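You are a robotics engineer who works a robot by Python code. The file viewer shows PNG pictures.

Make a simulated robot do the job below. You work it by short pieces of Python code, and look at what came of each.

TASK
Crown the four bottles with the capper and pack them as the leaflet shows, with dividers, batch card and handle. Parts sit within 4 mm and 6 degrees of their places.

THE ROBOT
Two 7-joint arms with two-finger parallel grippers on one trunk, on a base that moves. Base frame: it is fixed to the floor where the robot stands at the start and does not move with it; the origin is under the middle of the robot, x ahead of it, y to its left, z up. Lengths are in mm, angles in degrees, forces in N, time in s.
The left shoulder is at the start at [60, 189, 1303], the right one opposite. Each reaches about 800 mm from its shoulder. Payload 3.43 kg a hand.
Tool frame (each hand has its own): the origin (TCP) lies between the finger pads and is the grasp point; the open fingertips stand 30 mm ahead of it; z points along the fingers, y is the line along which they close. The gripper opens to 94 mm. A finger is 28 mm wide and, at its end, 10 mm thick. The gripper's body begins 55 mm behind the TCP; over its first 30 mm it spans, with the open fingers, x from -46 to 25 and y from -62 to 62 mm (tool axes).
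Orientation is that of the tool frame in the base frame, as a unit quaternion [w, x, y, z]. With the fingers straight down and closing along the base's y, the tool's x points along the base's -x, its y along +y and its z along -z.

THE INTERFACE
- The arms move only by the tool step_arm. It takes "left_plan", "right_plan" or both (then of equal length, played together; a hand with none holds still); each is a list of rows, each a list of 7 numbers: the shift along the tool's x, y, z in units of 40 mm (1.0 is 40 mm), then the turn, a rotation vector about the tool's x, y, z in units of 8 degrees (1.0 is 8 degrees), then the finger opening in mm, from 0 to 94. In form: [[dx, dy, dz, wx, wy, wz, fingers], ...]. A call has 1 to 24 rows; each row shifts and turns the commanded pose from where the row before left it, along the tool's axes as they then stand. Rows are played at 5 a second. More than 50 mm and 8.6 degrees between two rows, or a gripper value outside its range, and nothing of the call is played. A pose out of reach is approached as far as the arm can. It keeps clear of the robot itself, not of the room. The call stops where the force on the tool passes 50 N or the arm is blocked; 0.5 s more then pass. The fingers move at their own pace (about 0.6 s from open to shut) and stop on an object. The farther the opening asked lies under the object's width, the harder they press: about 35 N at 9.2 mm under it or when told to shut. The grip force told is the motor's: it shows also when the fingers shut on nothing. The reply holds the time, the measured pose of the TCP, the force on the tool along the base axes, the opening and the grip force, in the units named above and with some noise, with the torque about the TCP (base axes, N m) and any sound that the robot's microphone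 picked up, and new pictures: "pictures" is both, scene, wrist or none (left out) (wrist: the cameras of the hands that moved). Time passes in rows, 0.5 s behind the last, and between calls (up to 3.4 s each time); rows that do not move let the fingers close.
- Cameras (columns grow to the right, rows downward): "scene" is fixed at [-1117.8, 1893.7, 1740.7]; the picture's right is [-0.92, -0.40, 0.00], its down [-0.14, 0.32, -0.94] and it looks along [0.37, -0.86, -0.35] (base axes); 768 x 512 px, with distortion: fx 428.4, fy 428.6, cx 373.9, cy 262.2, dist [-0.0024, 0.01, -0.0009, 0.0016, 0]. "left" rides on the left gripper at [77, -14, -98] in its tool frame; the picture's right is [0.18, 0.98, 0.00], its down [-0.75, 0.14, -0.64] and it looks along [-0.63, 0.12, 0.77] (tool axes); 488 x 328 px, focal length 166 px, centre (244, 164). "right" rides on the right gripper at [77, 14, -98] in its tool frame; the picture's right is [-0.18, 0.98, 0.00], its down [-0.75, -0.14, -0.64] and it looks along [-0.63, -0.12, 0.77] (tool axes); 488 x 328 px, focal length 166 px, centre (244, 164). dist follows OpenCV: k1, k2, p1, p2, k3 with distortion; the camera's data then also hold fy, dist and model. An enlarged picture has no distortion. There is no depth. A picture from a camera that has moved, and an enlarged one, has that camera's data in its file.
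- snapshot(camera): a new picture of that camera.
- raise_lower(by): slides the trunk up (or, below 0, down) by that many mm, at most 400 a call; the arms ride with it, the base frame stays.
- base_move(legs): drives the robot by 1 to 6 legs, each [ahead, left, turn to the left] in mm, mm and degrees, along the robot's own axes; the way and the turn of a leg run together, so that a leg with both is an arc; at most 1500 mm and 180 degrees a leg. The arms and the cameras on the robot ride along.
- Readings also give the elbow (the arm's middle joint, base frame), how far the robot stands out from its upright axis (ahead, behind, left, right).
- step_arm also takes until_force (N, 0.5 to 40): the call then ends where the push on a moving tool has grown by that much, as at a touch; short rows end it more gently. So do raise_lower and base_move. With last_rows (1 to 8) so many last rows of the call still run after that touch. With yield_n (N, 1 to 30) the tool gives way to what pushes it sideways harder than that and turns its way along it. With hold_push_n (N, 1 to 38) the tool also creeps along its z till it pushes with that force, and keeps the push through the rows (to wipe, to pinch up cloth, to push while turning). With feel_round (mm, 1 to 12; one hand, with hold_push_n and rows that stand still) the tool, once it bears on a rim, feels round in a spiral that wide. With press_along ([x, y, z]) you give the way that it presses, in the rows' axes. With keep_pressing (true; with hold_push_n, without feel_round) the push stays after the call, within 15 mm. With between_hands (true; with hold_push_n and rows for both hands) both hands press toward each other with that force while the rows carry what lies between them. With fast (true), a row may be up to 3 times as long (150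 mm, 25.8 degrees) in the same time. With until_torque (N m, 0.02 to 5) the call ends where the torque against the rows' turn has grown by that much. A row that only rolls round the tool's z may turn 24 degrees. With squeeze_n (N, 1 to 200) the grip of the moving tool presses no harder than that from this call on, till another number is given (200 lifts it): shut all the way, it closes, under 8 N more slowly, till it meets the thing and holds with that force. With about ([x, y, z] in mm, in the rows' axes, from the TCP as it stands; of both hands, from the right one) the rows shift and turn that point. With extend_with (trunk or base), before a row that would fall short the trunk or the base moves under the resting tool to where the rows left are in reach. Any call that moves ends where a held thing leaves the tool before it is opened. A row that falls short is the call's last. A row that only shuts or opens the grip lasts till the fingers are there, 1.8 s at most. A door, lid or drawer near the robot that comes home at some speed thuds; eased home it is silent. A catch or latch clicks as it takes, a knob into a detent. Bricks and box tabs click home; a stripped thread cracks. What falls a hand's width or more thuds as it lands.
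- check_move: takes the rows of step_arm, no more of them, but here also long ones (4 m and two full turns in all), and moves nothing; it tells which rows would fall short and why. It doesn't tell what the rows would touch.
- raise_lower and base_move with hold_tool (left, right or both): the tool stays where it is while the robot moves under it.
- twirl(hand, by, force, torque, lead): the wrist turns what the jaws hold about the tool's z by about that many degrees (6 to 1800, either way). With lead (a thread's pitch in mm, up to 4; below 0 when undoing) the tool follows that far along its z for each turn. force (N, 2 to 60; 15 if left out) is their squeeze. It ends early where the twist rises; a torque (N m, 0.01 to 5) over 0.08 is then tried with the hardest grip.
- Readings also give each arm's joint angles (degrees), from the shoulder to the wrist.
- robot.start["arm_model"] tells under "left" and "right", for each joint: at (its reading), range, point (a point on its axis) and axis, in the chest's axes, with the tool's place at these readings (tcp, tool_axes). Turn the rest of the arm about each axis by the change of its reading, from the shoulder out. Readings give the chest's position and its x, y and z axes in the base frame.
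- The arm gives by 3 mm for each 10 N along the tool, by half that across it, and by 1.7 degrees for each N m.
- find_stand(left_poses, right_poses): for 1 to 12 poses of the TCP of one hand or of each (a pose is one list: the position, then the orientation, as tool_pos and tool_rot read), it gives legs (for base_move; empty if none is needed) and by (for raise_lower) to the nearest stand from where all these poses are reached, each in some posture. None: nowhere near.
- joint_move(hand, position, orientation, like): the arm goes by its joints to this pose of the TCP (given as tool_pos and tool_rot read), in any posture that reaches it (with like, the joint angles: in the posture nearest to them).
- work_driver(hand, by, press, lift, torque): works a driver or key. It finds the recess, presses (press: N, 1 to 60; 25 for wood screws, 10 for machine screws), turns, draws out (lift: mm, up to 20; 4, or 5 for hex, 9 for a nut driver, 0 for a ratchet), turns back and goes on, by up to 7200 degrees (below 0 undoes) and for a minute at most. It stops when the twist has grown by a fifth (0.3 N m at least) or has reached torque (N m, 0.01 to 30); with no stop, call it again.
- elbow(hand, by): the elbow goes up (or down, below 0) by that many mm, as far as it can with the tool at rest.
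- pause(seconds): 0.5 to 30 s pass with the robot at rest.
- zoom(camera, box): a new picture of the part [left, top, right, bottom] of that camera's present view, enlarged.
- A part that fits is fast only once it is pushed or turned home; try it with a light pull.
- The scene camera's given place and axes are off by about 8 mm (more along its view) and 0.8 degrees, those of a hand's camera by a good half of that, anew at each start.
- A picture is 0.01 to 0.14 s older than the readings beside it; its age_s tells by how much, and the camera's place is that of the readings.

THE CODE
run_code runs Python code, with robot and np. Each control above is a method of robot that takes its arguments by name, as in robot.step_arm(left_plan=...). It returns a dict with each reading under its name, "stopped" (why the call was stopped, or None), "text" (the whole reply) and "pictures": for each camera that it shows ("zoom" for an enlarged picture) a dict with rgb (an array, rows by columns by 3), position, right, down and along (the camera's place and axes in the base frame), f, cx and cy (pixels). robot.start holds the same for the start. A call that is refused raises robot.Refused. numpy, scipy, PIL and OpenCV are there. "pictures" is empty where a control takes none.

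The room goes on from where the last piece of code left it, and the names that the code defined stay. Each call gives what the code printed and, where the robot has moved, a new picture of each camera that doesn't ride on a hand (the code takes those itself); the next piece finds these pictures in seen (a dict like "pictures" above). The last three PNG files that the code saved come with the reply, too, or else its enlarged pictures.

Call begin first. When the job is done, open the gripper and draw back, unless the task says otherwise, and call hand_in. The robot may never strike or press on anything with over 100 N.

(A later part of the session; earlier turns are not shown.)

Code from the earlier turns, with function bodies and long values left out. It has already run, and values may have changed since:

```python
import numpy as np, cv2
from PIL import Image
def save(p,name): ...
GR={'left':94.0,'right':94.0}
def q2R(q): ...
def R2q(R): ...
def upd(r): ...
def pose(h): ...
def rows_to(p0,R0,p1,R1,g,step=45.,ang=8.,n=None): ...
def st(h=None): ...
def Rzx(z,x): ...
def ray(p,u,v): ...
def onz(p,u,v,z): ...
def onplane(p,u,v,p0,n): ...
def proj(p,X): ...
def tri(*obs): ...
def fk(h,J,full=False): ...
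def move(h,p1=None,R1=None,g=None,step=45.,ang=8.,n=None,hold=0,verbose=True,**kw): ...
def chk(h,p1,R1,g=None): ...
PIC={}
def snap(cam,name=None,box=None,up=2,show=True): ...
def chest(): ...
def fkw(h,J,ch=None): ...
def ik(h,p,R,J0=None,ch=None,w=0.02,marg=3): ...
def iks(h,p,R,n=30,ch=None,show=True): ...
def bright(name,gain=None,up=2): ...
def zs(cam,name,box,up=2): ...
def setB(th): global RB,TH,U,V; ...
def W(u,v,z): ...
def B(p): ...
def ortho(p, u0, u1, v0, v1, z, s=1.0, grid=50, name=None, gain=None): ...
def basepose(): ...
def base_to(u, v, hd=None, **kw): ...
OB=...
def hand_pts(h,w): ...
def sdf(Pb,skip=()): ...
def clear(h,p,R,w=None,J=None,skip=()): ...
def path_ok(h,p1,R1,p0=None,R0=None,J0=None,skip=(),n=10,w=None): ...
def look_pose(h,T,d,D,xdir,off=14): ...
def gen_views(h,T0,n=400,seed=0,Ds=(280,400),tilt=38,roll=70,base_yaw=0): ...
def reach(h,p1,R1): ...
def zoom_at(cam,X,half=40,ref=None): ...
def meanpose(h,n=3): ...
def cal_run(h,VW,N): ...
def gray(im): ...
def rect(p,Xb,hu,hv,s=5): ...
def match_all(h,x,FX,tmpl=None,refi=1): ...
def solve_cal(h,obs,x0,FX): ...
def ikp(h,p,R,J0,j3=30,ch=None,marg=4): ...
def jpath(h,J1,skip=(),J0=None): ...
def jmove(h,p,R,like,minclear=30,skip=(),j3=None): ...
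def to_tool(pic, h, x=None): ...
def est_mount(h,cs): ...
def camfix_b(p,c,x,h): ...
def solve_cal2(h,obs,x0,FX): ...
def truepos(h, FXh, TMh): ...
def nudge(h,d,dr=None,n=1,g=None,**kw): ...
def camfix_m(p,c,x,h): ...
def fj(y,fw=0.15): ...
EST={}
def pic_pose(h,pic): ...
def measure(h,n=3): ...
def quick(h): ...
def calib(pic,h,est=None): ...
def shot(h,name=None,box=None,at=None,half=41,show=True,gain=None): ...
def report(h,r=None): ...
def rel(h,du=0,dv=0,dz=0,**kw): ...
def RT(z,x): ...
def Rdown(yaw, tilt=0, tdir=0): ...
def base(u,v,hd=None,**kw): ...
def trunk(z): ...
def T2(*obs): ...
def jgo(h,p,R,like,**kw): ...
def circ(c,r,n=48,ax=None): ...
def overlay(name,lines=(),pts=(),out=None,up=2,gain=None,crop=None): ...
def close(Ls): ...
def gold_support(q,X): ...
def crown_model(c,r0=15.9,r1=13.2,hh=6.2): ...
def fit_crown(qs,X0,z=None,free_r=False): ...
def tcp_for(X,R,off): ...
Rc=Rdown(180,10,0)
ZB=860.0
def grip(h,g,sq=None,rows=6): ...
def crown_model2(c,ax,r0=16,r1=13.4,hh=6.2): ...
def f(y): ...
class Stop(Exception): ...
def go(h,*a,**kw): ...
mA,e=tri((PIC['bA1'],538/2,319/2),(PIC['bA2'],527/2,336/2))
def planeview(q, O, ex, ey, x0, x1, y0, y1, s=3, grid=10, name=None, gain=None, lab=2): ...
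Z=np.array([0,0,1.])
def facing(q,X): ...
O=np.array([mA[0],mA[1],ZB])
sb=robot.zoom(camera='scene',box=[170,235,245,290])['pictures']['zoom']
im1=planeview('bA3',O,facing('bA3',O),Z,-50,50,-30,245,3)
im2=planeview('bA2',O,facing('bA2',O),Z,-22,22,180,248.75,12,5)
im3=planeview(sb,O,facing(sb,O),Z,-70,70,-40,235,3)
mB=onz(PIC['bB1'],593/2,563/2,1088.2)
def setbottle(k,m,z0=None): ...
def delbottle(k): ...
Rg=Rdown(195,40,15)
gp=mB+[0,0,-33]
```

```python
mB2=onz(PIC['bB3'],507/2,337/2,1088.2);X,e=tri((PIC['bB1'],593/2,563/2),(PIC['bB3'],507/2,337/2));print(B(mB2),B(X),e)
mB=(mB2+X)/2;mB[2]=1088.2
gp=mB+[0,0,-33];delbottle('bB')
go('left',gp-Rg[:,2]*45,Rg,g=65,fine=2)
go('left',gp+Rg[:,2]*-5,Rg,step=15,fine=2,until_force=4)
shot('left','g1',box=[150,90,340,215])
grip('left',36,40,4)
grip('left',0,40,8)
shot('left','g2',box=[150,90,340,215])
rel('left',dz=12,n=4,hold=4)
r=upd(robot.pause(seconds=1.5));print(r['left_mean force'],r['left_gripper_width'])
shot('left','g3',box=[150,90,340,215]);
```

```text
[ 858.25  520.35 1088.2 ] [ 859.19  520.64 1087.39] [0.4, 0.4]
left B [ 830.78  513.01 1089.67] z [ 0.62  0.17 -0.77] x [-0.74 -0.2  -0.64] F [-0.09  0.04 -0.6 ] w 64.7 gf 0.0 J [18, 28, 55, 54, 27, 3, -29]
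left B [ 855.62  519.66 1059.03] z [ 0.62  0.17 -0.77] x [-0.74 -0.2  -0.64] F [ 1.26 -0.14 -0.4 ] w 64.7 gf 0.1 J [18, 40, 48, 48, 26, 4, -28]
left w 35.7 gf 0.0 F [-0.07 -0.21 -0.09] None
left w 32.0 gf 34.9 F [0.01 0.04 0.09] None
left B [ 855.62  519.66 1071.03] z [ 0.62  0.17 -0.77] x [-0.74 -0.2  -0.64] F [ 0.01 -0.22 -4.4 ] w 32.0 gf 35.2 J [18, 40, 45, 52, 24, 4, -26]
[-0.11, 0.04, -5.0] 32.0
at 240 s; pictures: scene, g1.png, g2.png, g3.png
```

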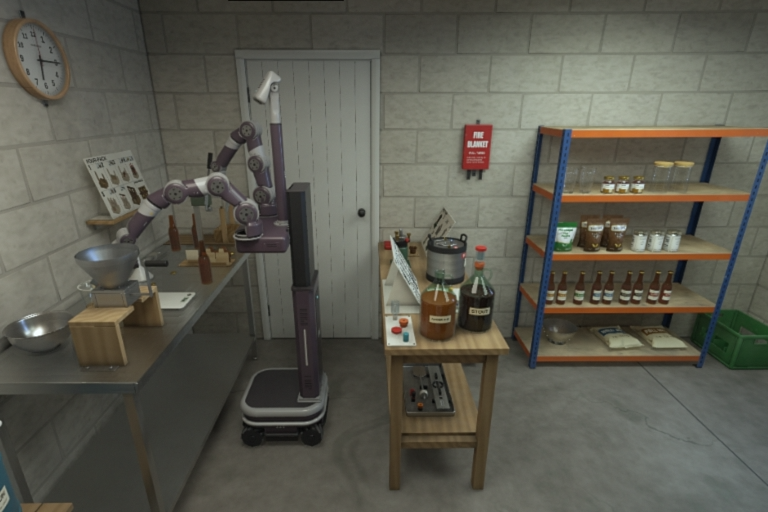

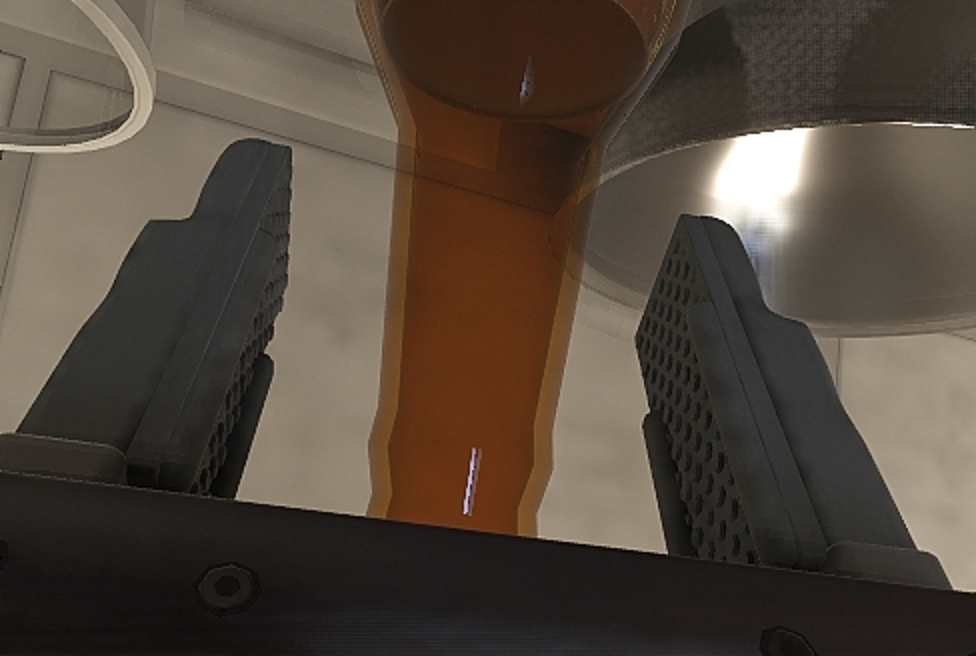

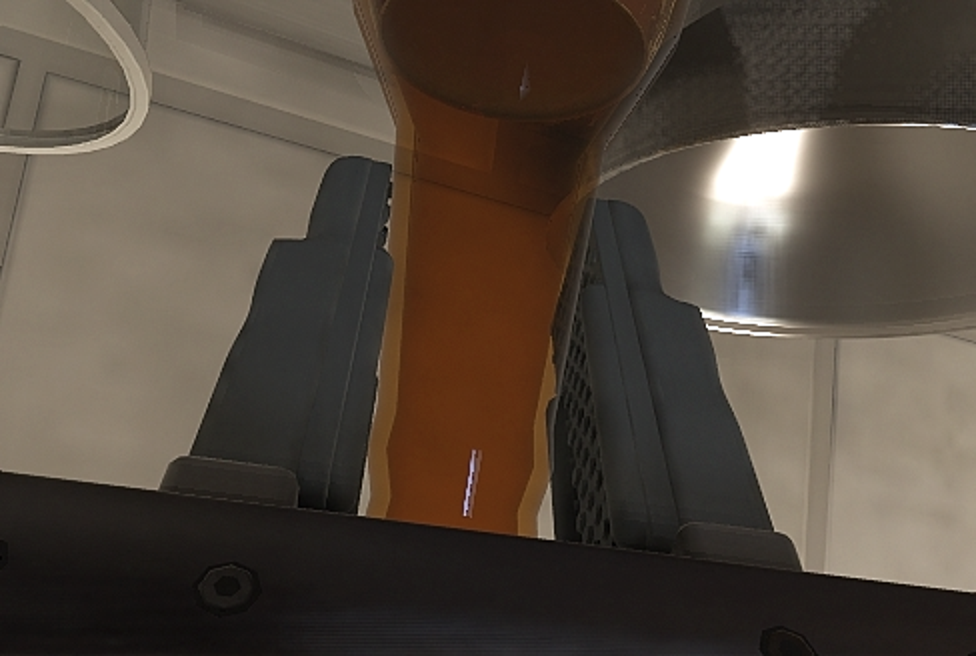

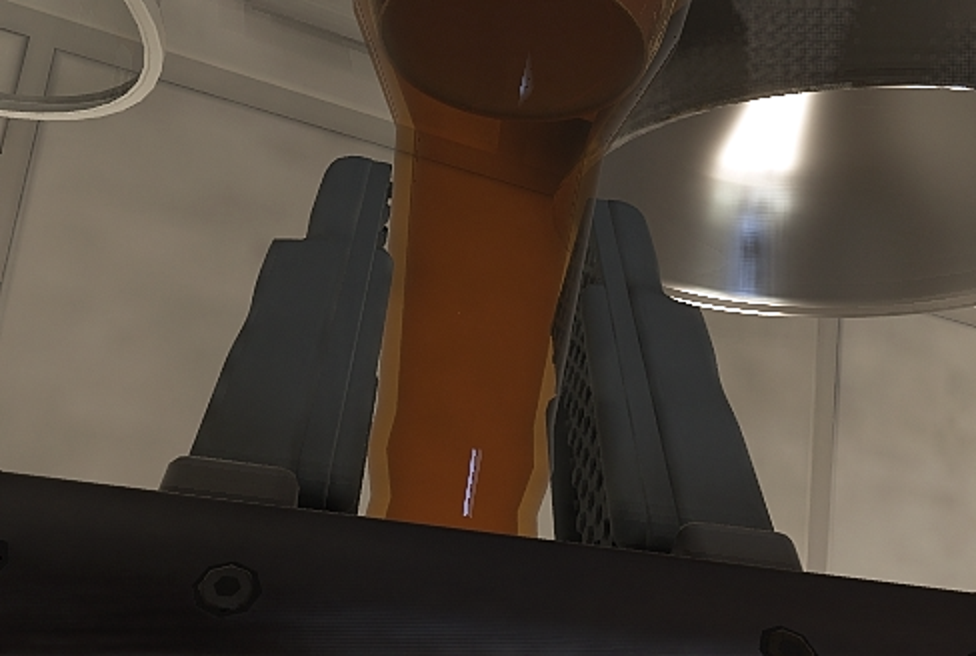

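```python
def held(h):
    p,R=EST[h];return p,R
p,R=EST['left'];offB=R.T@(mB+[0,0,12]-p)   # mouth in the tool frame
rel('left',dz=35,n=3)
Rg2=Rdown(180,40,0)
go('left',tcp_for(W(760,340,1135),Rg2,offB),Rg2,step=20,ang=3)
r=base(110,100)
go('left',tcp_for(W(585,207,1135),Rg2,offB),Rg2,step=20,ang=3)
go('left',tcp_for(W(585,207,1096),Rg2,offB),Rg2,step=15,fine=1)
r=rel('left',dz=-14,n=7,until_force=4)
r=upd(robot.pause(seconds=1));print(r['left_mean force'])
p,R=measure('left');print(B(p+R@offB))
```

```text
left B [ 853.68  519.3  1104.77] z [ 0.62  0.16 -0.77] x [-0.74 -0.2  -0.64] F [-0.03 -0.54 -5.2 ] w 32.0 gf 35.0 J [18, 37, 38, 60, 21, 5, -23]
left B [ 759.7   339.59 1104.61] z [ 0.64  0.   -0.77] x [-0.77  0.   -0.64] F [ 0.14  1.26 -5.3 ] w 32.0 gf 34.9 J [0, -4, 84, 60, 33, -1, -33]
base [103.09 100.73   0.  ] 24.9 None
left B [ 582.05  206.34 1103.69] z [ 0.64  0.   -0.77] x [-0.77 -0.   -0.64] F [ 0.18 -0.08 -5.8 ] w 32.0 gf 34.6 J [-16, -9, 77, 83, 45, -15, -32]
left B [ 581.79  207.   1066.83] z [ 0.64  0.   -0.77] x [-0.77  0.   -0.64] F [-0.31  0.03 -4.5 ] w 32.0 gf 35.0 J [-16, -4, 83, 76, 36, -17, -23]
STOPPED stopped in row 6 (left hand): the force on the tool changed by as much as was asked; the commanded pose now lies on the row's line, as far along as the tool got
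left B [ 581.82  206.82 1057.69] z [ 0.64  0.   -0.77] x [-0.77 -0.   -0.64] F [ 1.06  0.39 -4.7 ] w 32.0 gf 35.1 J [-16, -3, 84, 74, 35, -18, -22]
[-0.1, -0.05, -3.76]
[ 584.99  206.72 1086.85]
at 253 s; pictures: scene
```

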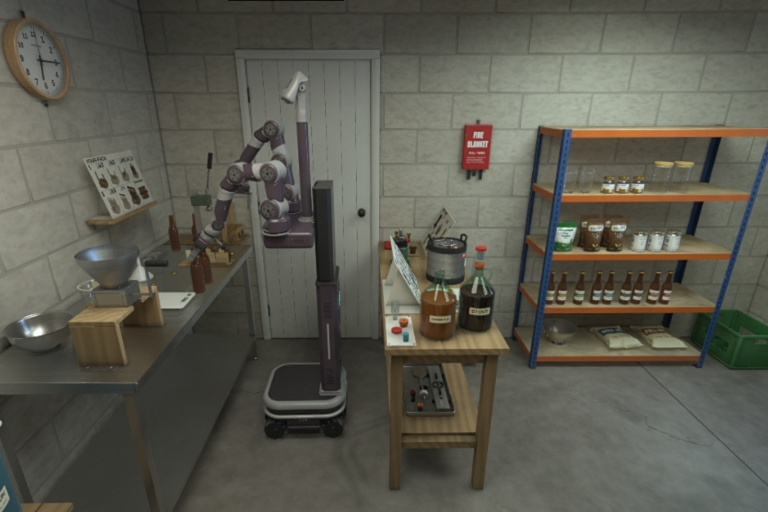

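```python
def fmean(h,t=1.0):
    r=upd(robot.pause(seconds=t));return B(r[h+'_mean force'])
def settle_down(h,target=-1.0,stepz=0.4,n=6):
    for i in range(n):
        f=fmean(h,0.6)
        if f[2]>target:break
        rel(h,dz=-stepz,verbose=False)
    print('bears',f);return f
def release(h,w0,w1):
    rows=[[0,0,0,0,0,0,float(w)] for w in np.r_[np.linspace(w0-3,w0+5,5),w1,w1,w1]];GR[h]=w1
    r=upd(robot.step_arm(**{h+'_plan':rows}));print('released w',r[h+'_gripper_width'],B(r[h+'_force']),r['stopped'],[l for l in r['text'].split('\n') if 'heard' in l])
settle_down('left')
release('left',32,70)
p,R=EST['left'];mB=p+R@offB;mB[2]=1088.2
go('left',p-R[:,2]*100,step=20)
setbottle('bB',mB)
measure('left');shot('left','g1');
```

```text
bears [ 0.03  0.57 -0.87]
released w 70.3 [-0.68  0.2   0.2 ] None []
left B [ 518.18  205.   1134.5 ] z [ 0.64  0.   -0.77] x [-0.77 -0.   -0.64] F [0.31 0.19 1.4 ] w 70.3 gf 0.1 J [-21, -11, 61, 110, 37, -22, -19]
at 262 s; pictures: scene, g1.png
```

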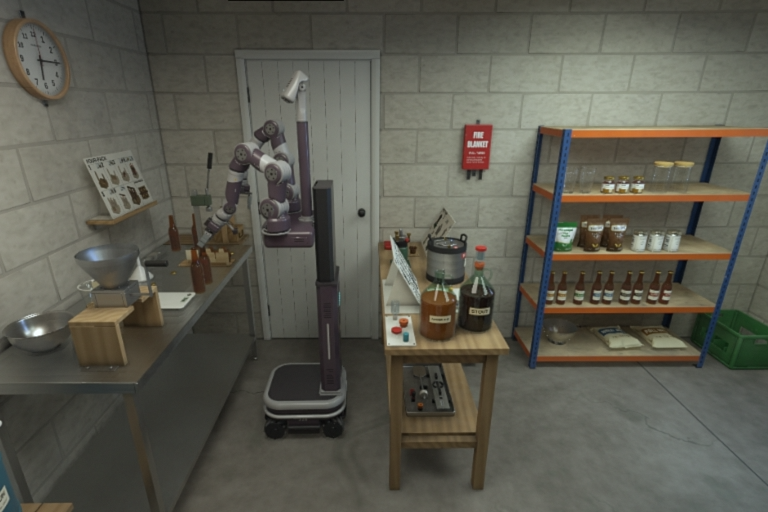

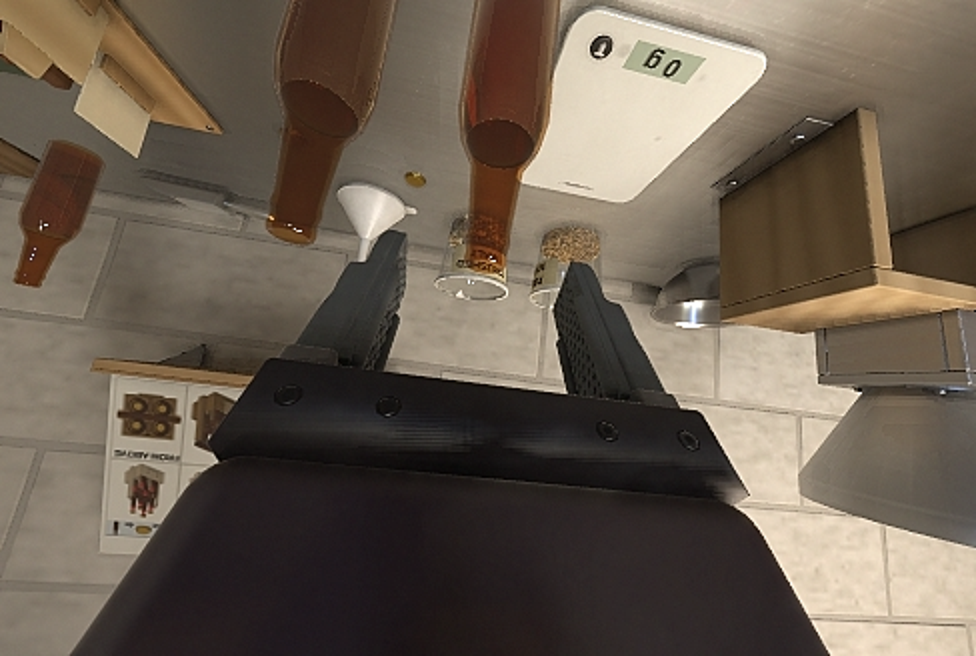

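```python
go('left',W(460,260,1220),Rdown(180,15,0),g=94)
r=base(110,-330);print(r['stands out'])
go('left',W(560,-200,1130),Rdown(180,0,0))
measure('left');shot('left','k1');shot('left','k1a',at=W(620,-230,900),half=70);shot('left','k1b',at=W(780,-230,900),half=60);
```

```text
Traceback (most recent call last):
  File "code57", line 2, in <module>
    go('left',W(460,260,1220),Rdown(180,15,0),g=94)
    ~~^^^^^^^^^^^^^^^^^^^^^^^^^^^^^^^^^^^^^^^^^^^^^
  File "code49", line 5, in go
    r=_go(h,*a,**kw)
  File "code37", line 41, in go
    if not t.startswith('every row'): raise RuntimeError('reach: '+t)
                                      ^^^^^^^^^^^^^^^^^^^^^^^^^^^^^^^
RuntimeError: reach: left hand would fall short: row 8, 11, 12 (row 8: joint 4 at its end (1 is at the shoulder); short by 5.0 mm and 1.0 degrees; another posture of the arm reaches the last pose; with extend_with the robot looks for a place from which the rows are in reach)
at 262 s; pictures: scene
```

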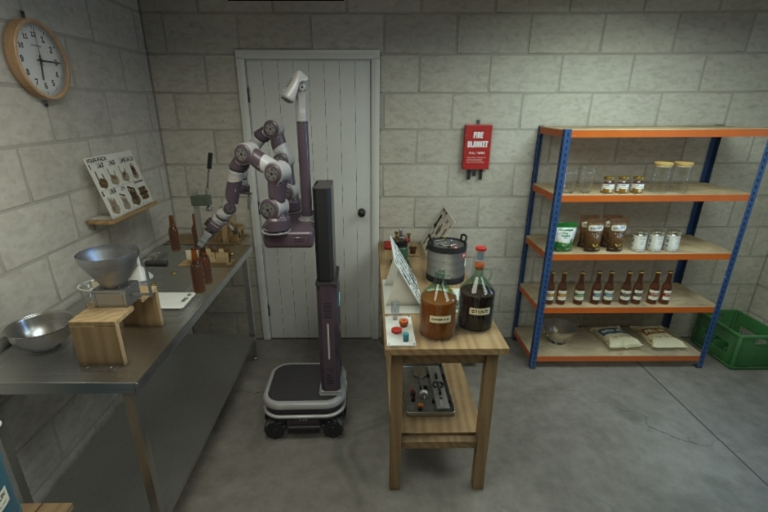

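```python
go('left',W(500,280,1200),Rdown(180,10,0),g=94)
r=base(110,-330);print(r['stands out'])
go('left',W(560,-200,1130),Rdown(180,0,0))
measure('left');shot('left','k1');shot('left','k1a',at=W(620,-230,900),half=70);shot('left','k1b',at=W(780,-230,900),half=60);
```

```text
Traceback (most recent call last):
  File "code58", line 2, in <module>
    go('left',W(500,280,1200),Rdown(180,10,0),g=94)
    ~~^^^^^^^^^^^^^^^^^^^^^^^^^^^^^^^^^^^^^^^^^^^^^
  File "code49", line 5, in go
    r=_go(h,*a,**kw)
  File "code37", line 41, in go
    if not t.startswith('every row'): raise RuntimeError('reach: '+t)
                                      ^^^^^^^^^^^^^^^^^^^^^^^^^^^^^^^
RuntimeError: reach: left hand would fall short: row 7, 10, 11, 12 (row 7: the arm can't take that pose from this posture; short by 5.0 mm and 1.0 degrees; another posture of the arm reaches the last pose; with extend_with the robot looks for a place from which the rows are in reach)
at 262 s; pictures: scene
```

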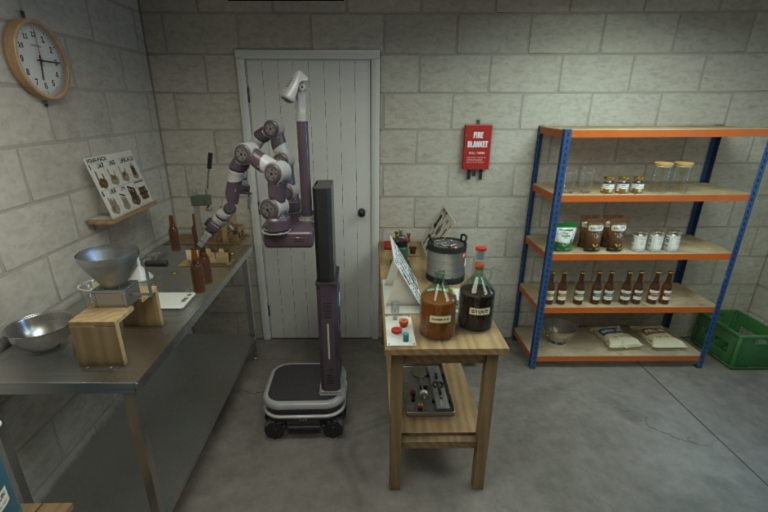

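```python
grip('left',94,200,3)
jgo('left',W(480,280,1200),Rdown(180,10,0),[0,0,20,125,0,20,0])
r=base(110,-330);print(r['stands out'])
go('left',W(560,-200,1130),Rdown(180,0,0))
measure('left');shot('left','k1');shot('left','k1a',at=W(620,-230,900),half=70);shot('left','k1b',at=W(780,-230,900),half=60);
```

```text
left w 94.1 gf 0.1 F [ 0.03  0.16 -0.33] None
plan [ -2.   1.  20. 122.  -0.  27.   2.] 0.0 0.0 ((48.1, 'bBn', np.int64(10)), array([ 480.,  203., 1134.]), array([ 519.,  280., 1200.]))
left at [ 479.87  280.61 1201.7 ] err [-0.37  0.5   1.7 ] J [-2.1, -3.1, 27.4, 118.6, -0.9, 26.9, 2.4] None
left B [ 479.23  280.06 1200.81] z [ 0.18  0.   -0.98] x [-0.98  0.01 -0.18] F [ 1.13 -0.41  0.1 ] w 94.1 gf 0.1 J [-2, -3, 27, 119, -1, 27, 2]
base [ 109.63 -336.37    0.  ] 24.9 None
[411.0, 260.0, 259.0, 347.0]
left B [ 560.71 -203.23 1129.3 ] z [-0.    0.01 -1.  ] x [-1.  0.  0.] F [-0.3  0.8  0.1] w 94.1 gf 0.0 J [-8, 23, 25, 95, 0, 37, 8]
at 271 s; pictures: scene, k1.png, k1a.png, k1b.png
```

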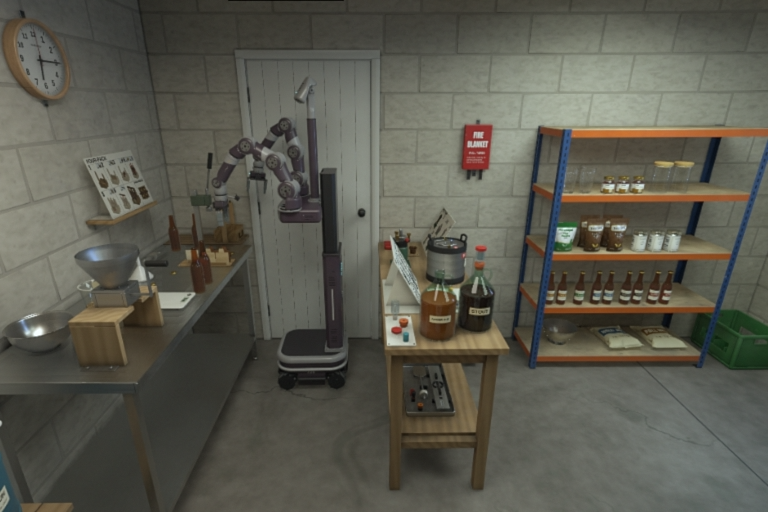

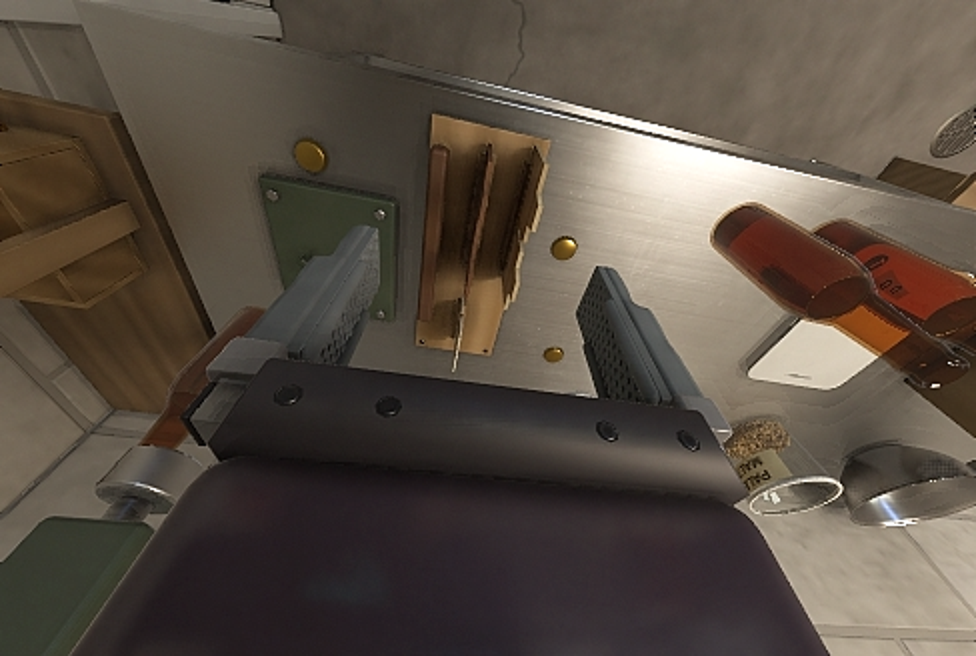

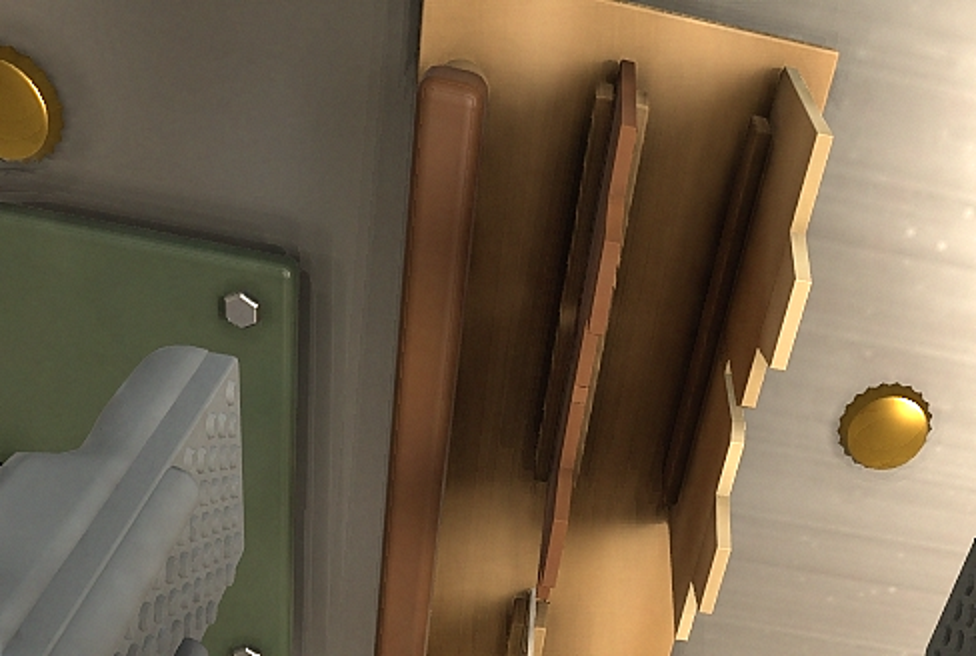

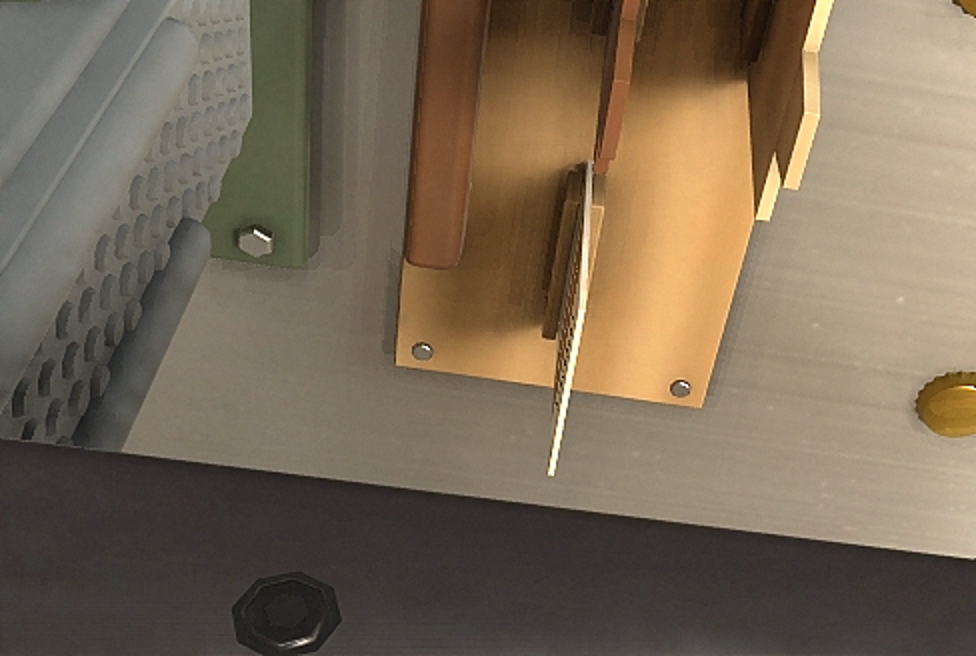

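```python
go('left',W(650,-90,1060),Rdown(90,10,-90))
measure('left');shot('left','k2');shot('left','k2a',at=W(635,-170,915),half=75);shot('left','k2b',at=W(780,-220,915),half=60);
```

```text
left B [ 649.76  -90.32 1061.98] z [-0.   -0.18 -0.98] x [-0.    0.98 -0.18] F [-0.26 -0.32 -0.3 ] w 94.1 gf 0.0 J [11, 47, 21, 68, 14, 46, -111]
at 275 s; pictures: scene, k2.png, k2a.png, k2b.png
```

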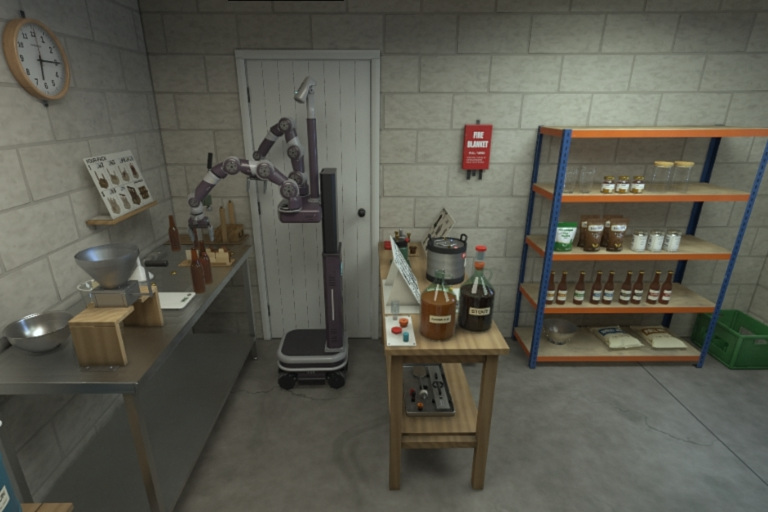

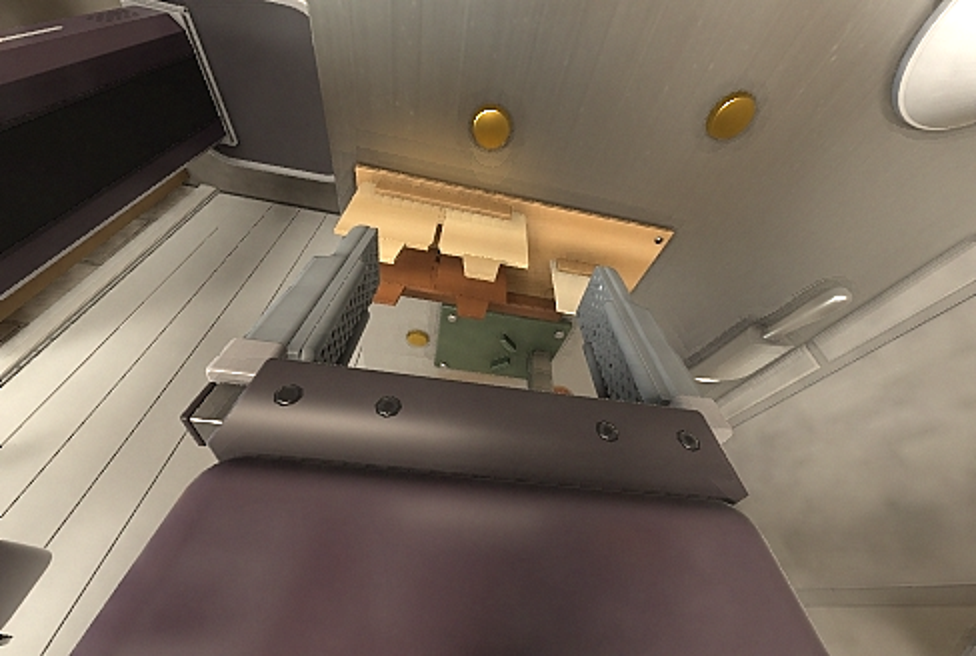

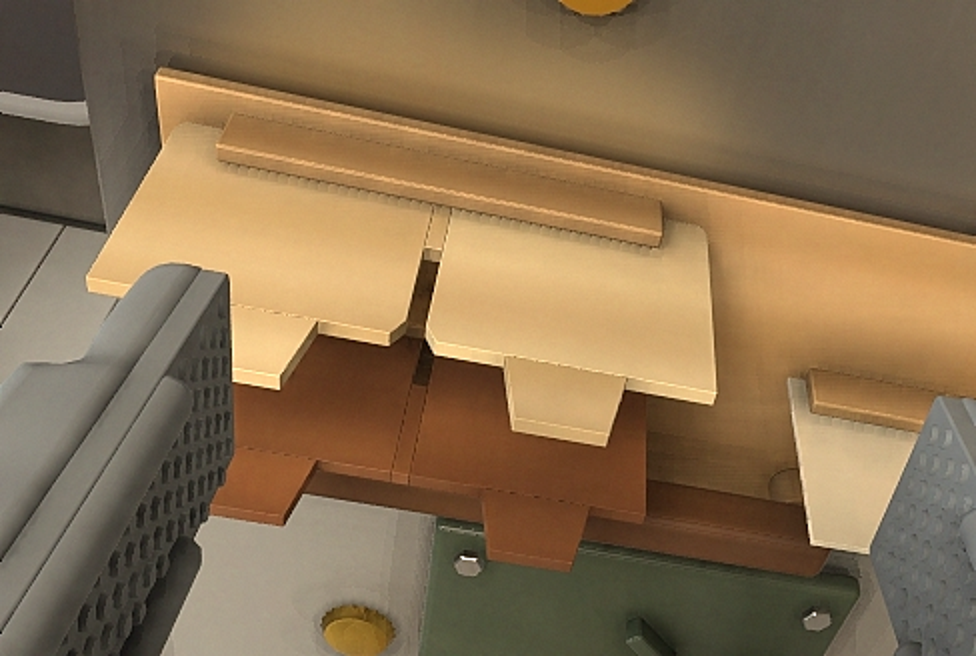

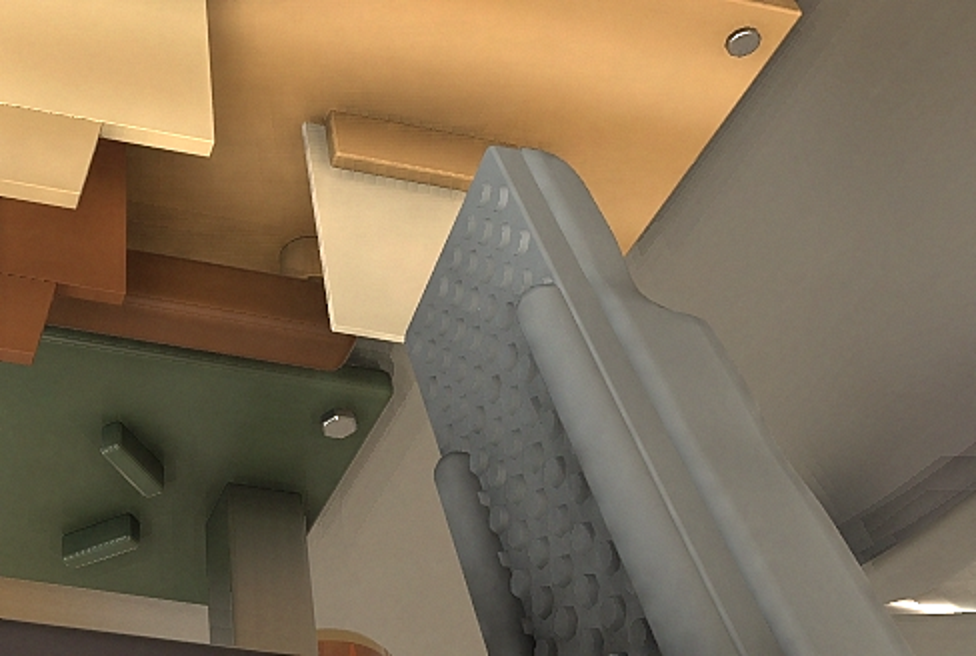

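```python
go('left',W(700,-30,1010),Rdown(80,20,-100))
measure('left');shot('left','k3',show=False);shot('left','k3a',at=W(635,-180,915),half=70);shot('left','k3b',at=W(780,-220,915),half=60);
```

```text
Traceback (most recent call last):
  File "code61", line 2, in <module>
    go('left',W(700,-30,1010),Rdown(80,20,-100))
    ~~^^^^^^^^^^^^^^^^^^^^^^^^^^^^^^^^^^^^^^^^^^
  File "code49", line 5, in go
    r=_go(h,*a,**kw)
  File "code37", line 41, in go
    if not t.startswith('every row'): raise RuntimeError('reach: '+t)
                                      ^^^^^^^^^^^^^^^^^^^^^^^^^^^^^^^
RuntimeError: reach: left hand would fall short: row 7, 8, 9, 10, 11, 12 (row 7: joint 6 at its end (1 is at the shoulder); short by 4.0 mm and 1.0 degrees; another posture of the arm reaches the last pose; with extend_with the robot looks for a place from which the rows are in reach)
at 275 s; pictures: scene
```

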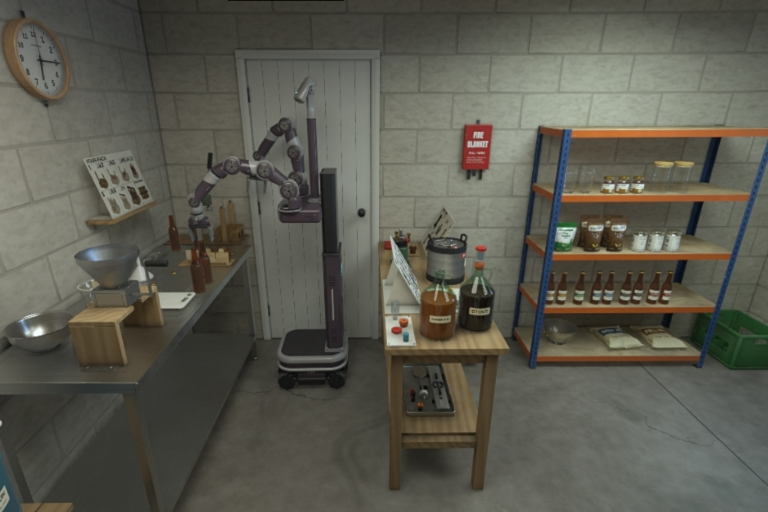

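```python
def T2(*obs):
    X,e=tri(*[(PIC[o[0]] if isinstance(o[0],str) else o[0],o[1]/(o[3] if len(o)>3 else 2),o[2]/(o[3] if len(o)>3 else 2)) for o in obs]);print('   ',B(X).round(1),e);return X
print('light')
La=T2(('k1a',832,135),('k2a',87,277));Lb=T2(('k1a',787,370),('k2a',280,372));Lc=T2(('k1a',731,548),('k2a',511,417));Ld=T2(('k1a',714,613),('k2a',609,430));Le=T2(('k1a',690,641),('k2a',716,390))
T2(('k1a',815,133),('k2a',88,292));T2(('k1a',676,640),('k2a',714,404))
print('dark')
Da=T2(('k1b',615,159),('k2a',574,560));Db=T2(('k1b',609,174),('k2a',646,510));Dc=T2(('k1a',606,336),('k2a',286,512))
print('card');Ca=T2(('k1b',555,476),('k1',455.5,372)) if 0 else None
ex=-U
im=planeview('k2a',W(0,B(La+Lb+Lc+Ld+Le)[1]/5,0),U,Z,530,740,855,975,5,10,'o1')
im=planeview('k2a',W(0,B(Da+Db+Dc)[1]/3,0),U,Z,530,740,855,975,5,10,'o2')
```

```text
light
    [ 542.8 -155.8  939. ] [0.0, 0.0]
    [ 590.9 -155.6  960.9] [0.2, 0.2]
    [ 642.  -157.1  961.6] [0.2, 0.2]
    [ 664.3 -156.7  961. ] [0.1, 0.1]
    [ 690.2 -156.9  939.9] [0.2, 0.2]
    [ 542.8 -159.7  939.5] [0.3, 0.3]
    [ 690.9 -161.3  939.7] [0.1, 0.1]
dark
    [ 664.  -202.1  960.6] [0.1, 0.1]
    [ 683.2 -201.8  939. ] [0.5, 0.5]
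    [ 590.5 -200.3  960.5] [0.1, 0.1]
card
at 275 s; pictures: o1.png, o2.png
```

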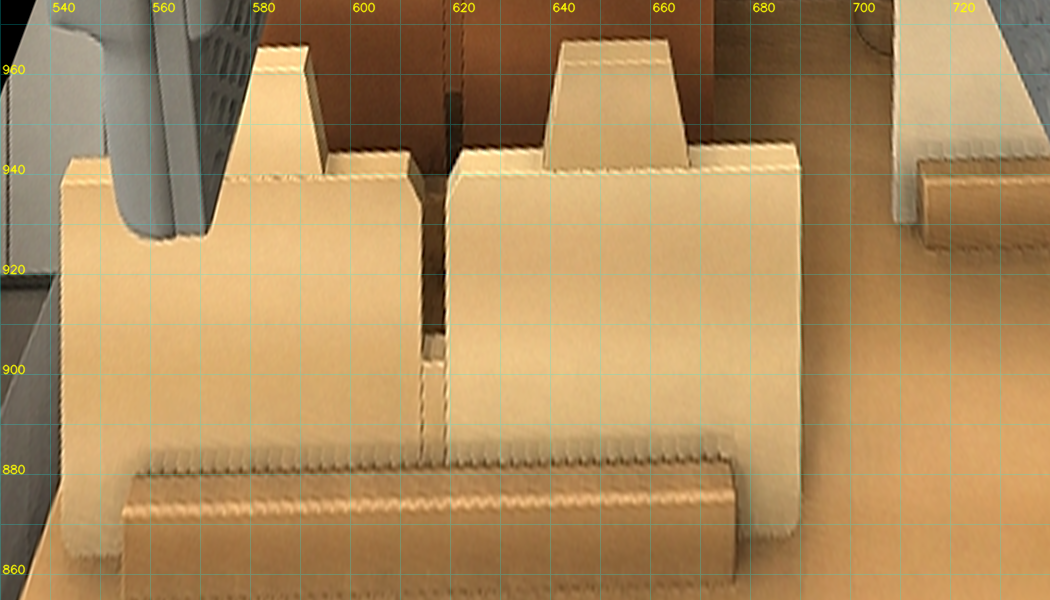

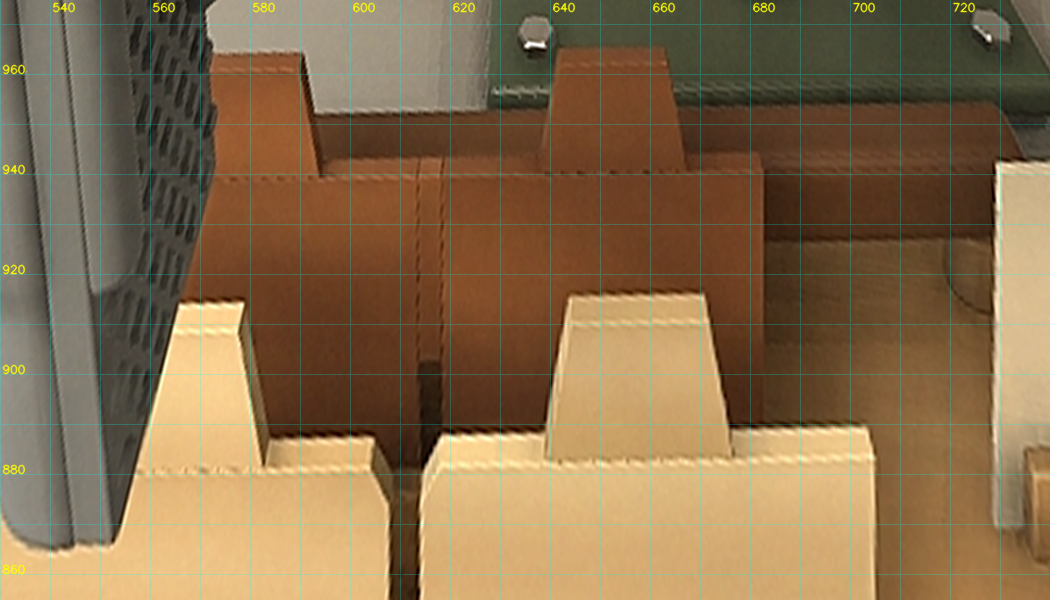

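```python
go('left',W(540,-130,1130),Rdown(150,5,0))
go('right',W(540,-600,1230),Rdown(-150,12,0))
measure('right');shot('right','w1');shot('right','w1a',at=W(700,-690,930),half=60);shot('right','w1b',at=W(700,-690,1130),half=90);
```

```text
left B [ 542.74 -129.73 1127.82] z [ 0.08 -0.   -1.  ] x [-0.86  0.5  -0.07] F [-0.45  0.21 -0.9 ] w 94.1 gf 0.0 J [3, 16, 29, 102, 1, 28, -34]
right B [ 538.59 -600.47 1228.56] z [ 0.2   0.   -0.98] x [-0.85 -0.5  -0.18] F [-0.29 -0.64 -0.2 ] w 93.9 gf 0.0 J [14, 15, 2, 119, 5, 33, -47]
at 282 s; pictures: scene, w1.png, w1a.png, w1b.png
```

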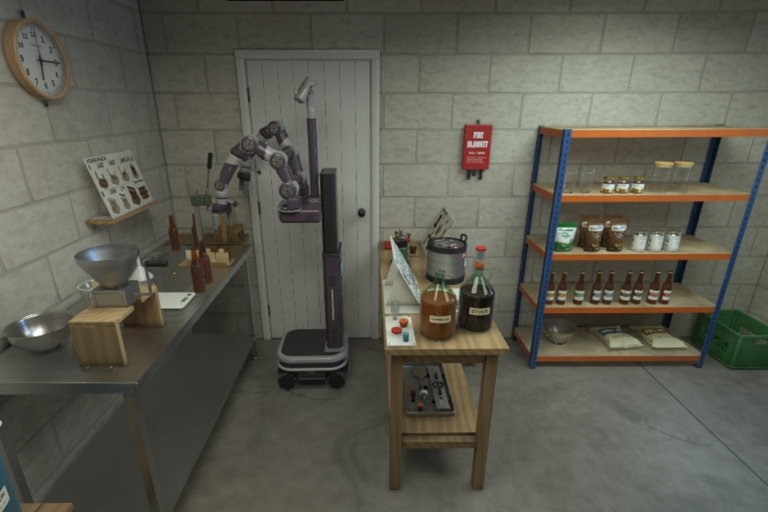

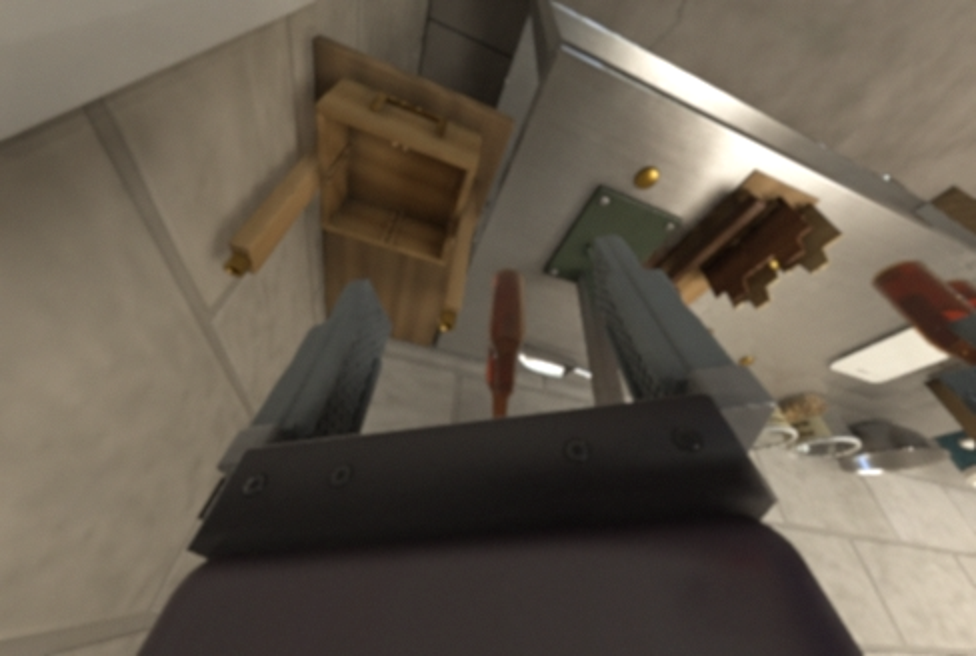

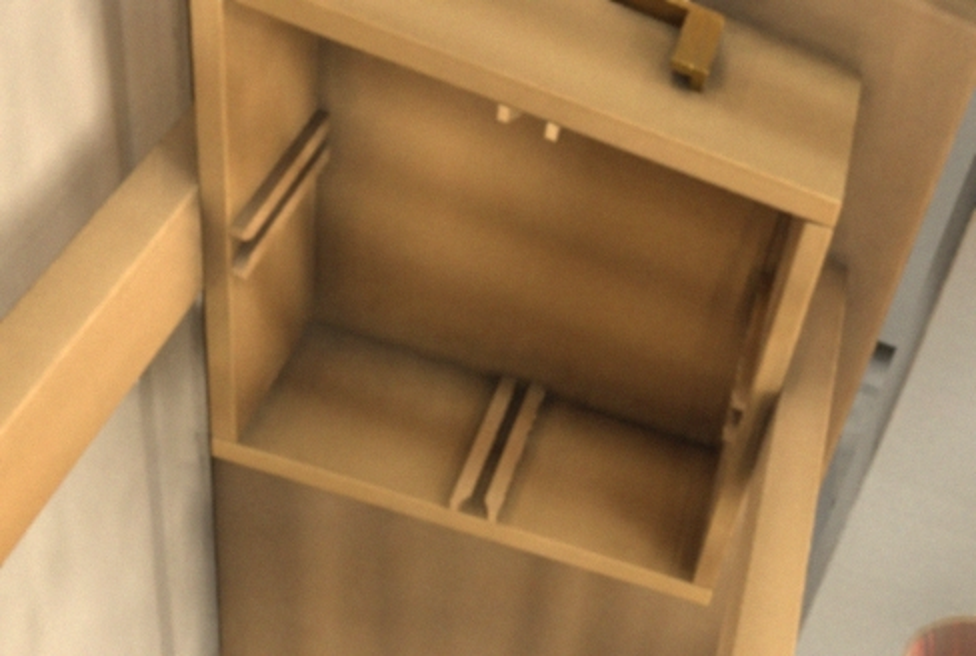

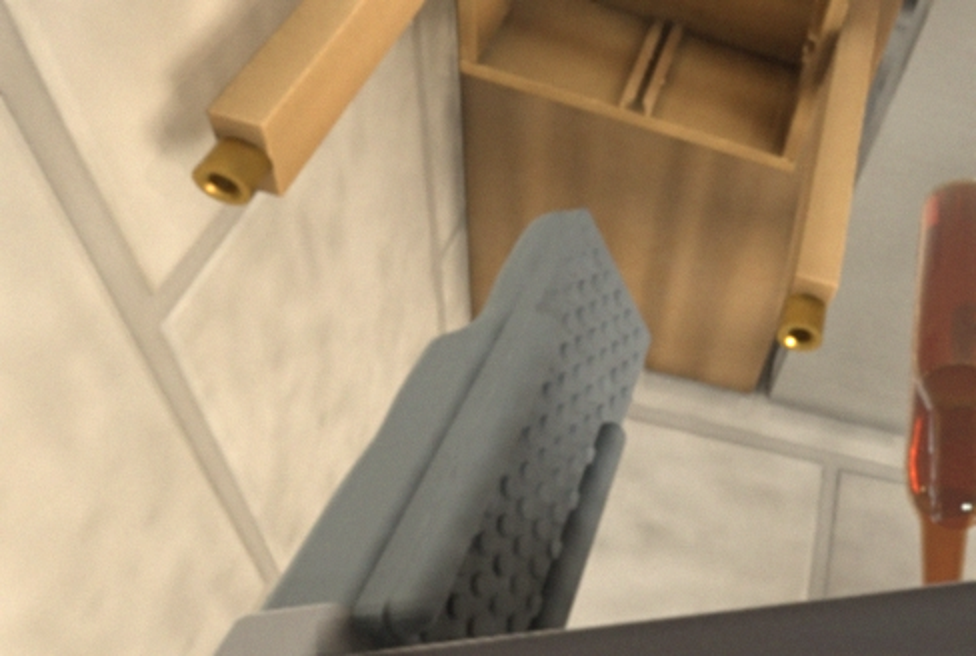

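```python
shot('right','w1c',at=W(625,-690,930),half=50,show=False)
go('right',W(650,-630,1220),Rdown(110,5,0))
measure('right');shot('right','w2');shot('right','w2a',at=W(695,-690,930),half=75);shot('right','w2b',at=W(700,-690,1130),half=120);
```

```text
right B [ 650.18 -631.91 1219.7 ] z [ 0.09  0.   -1.  ] x [-0.33  0.94 -0.03] F [-0.25  0.66 -0.2 ] w 93.9 gf 0.0 J [14, 39, -3, 85, 2, 54, 56]
at 286 s; pictures: scene, w2.png, w2a.png, w2b.png
```

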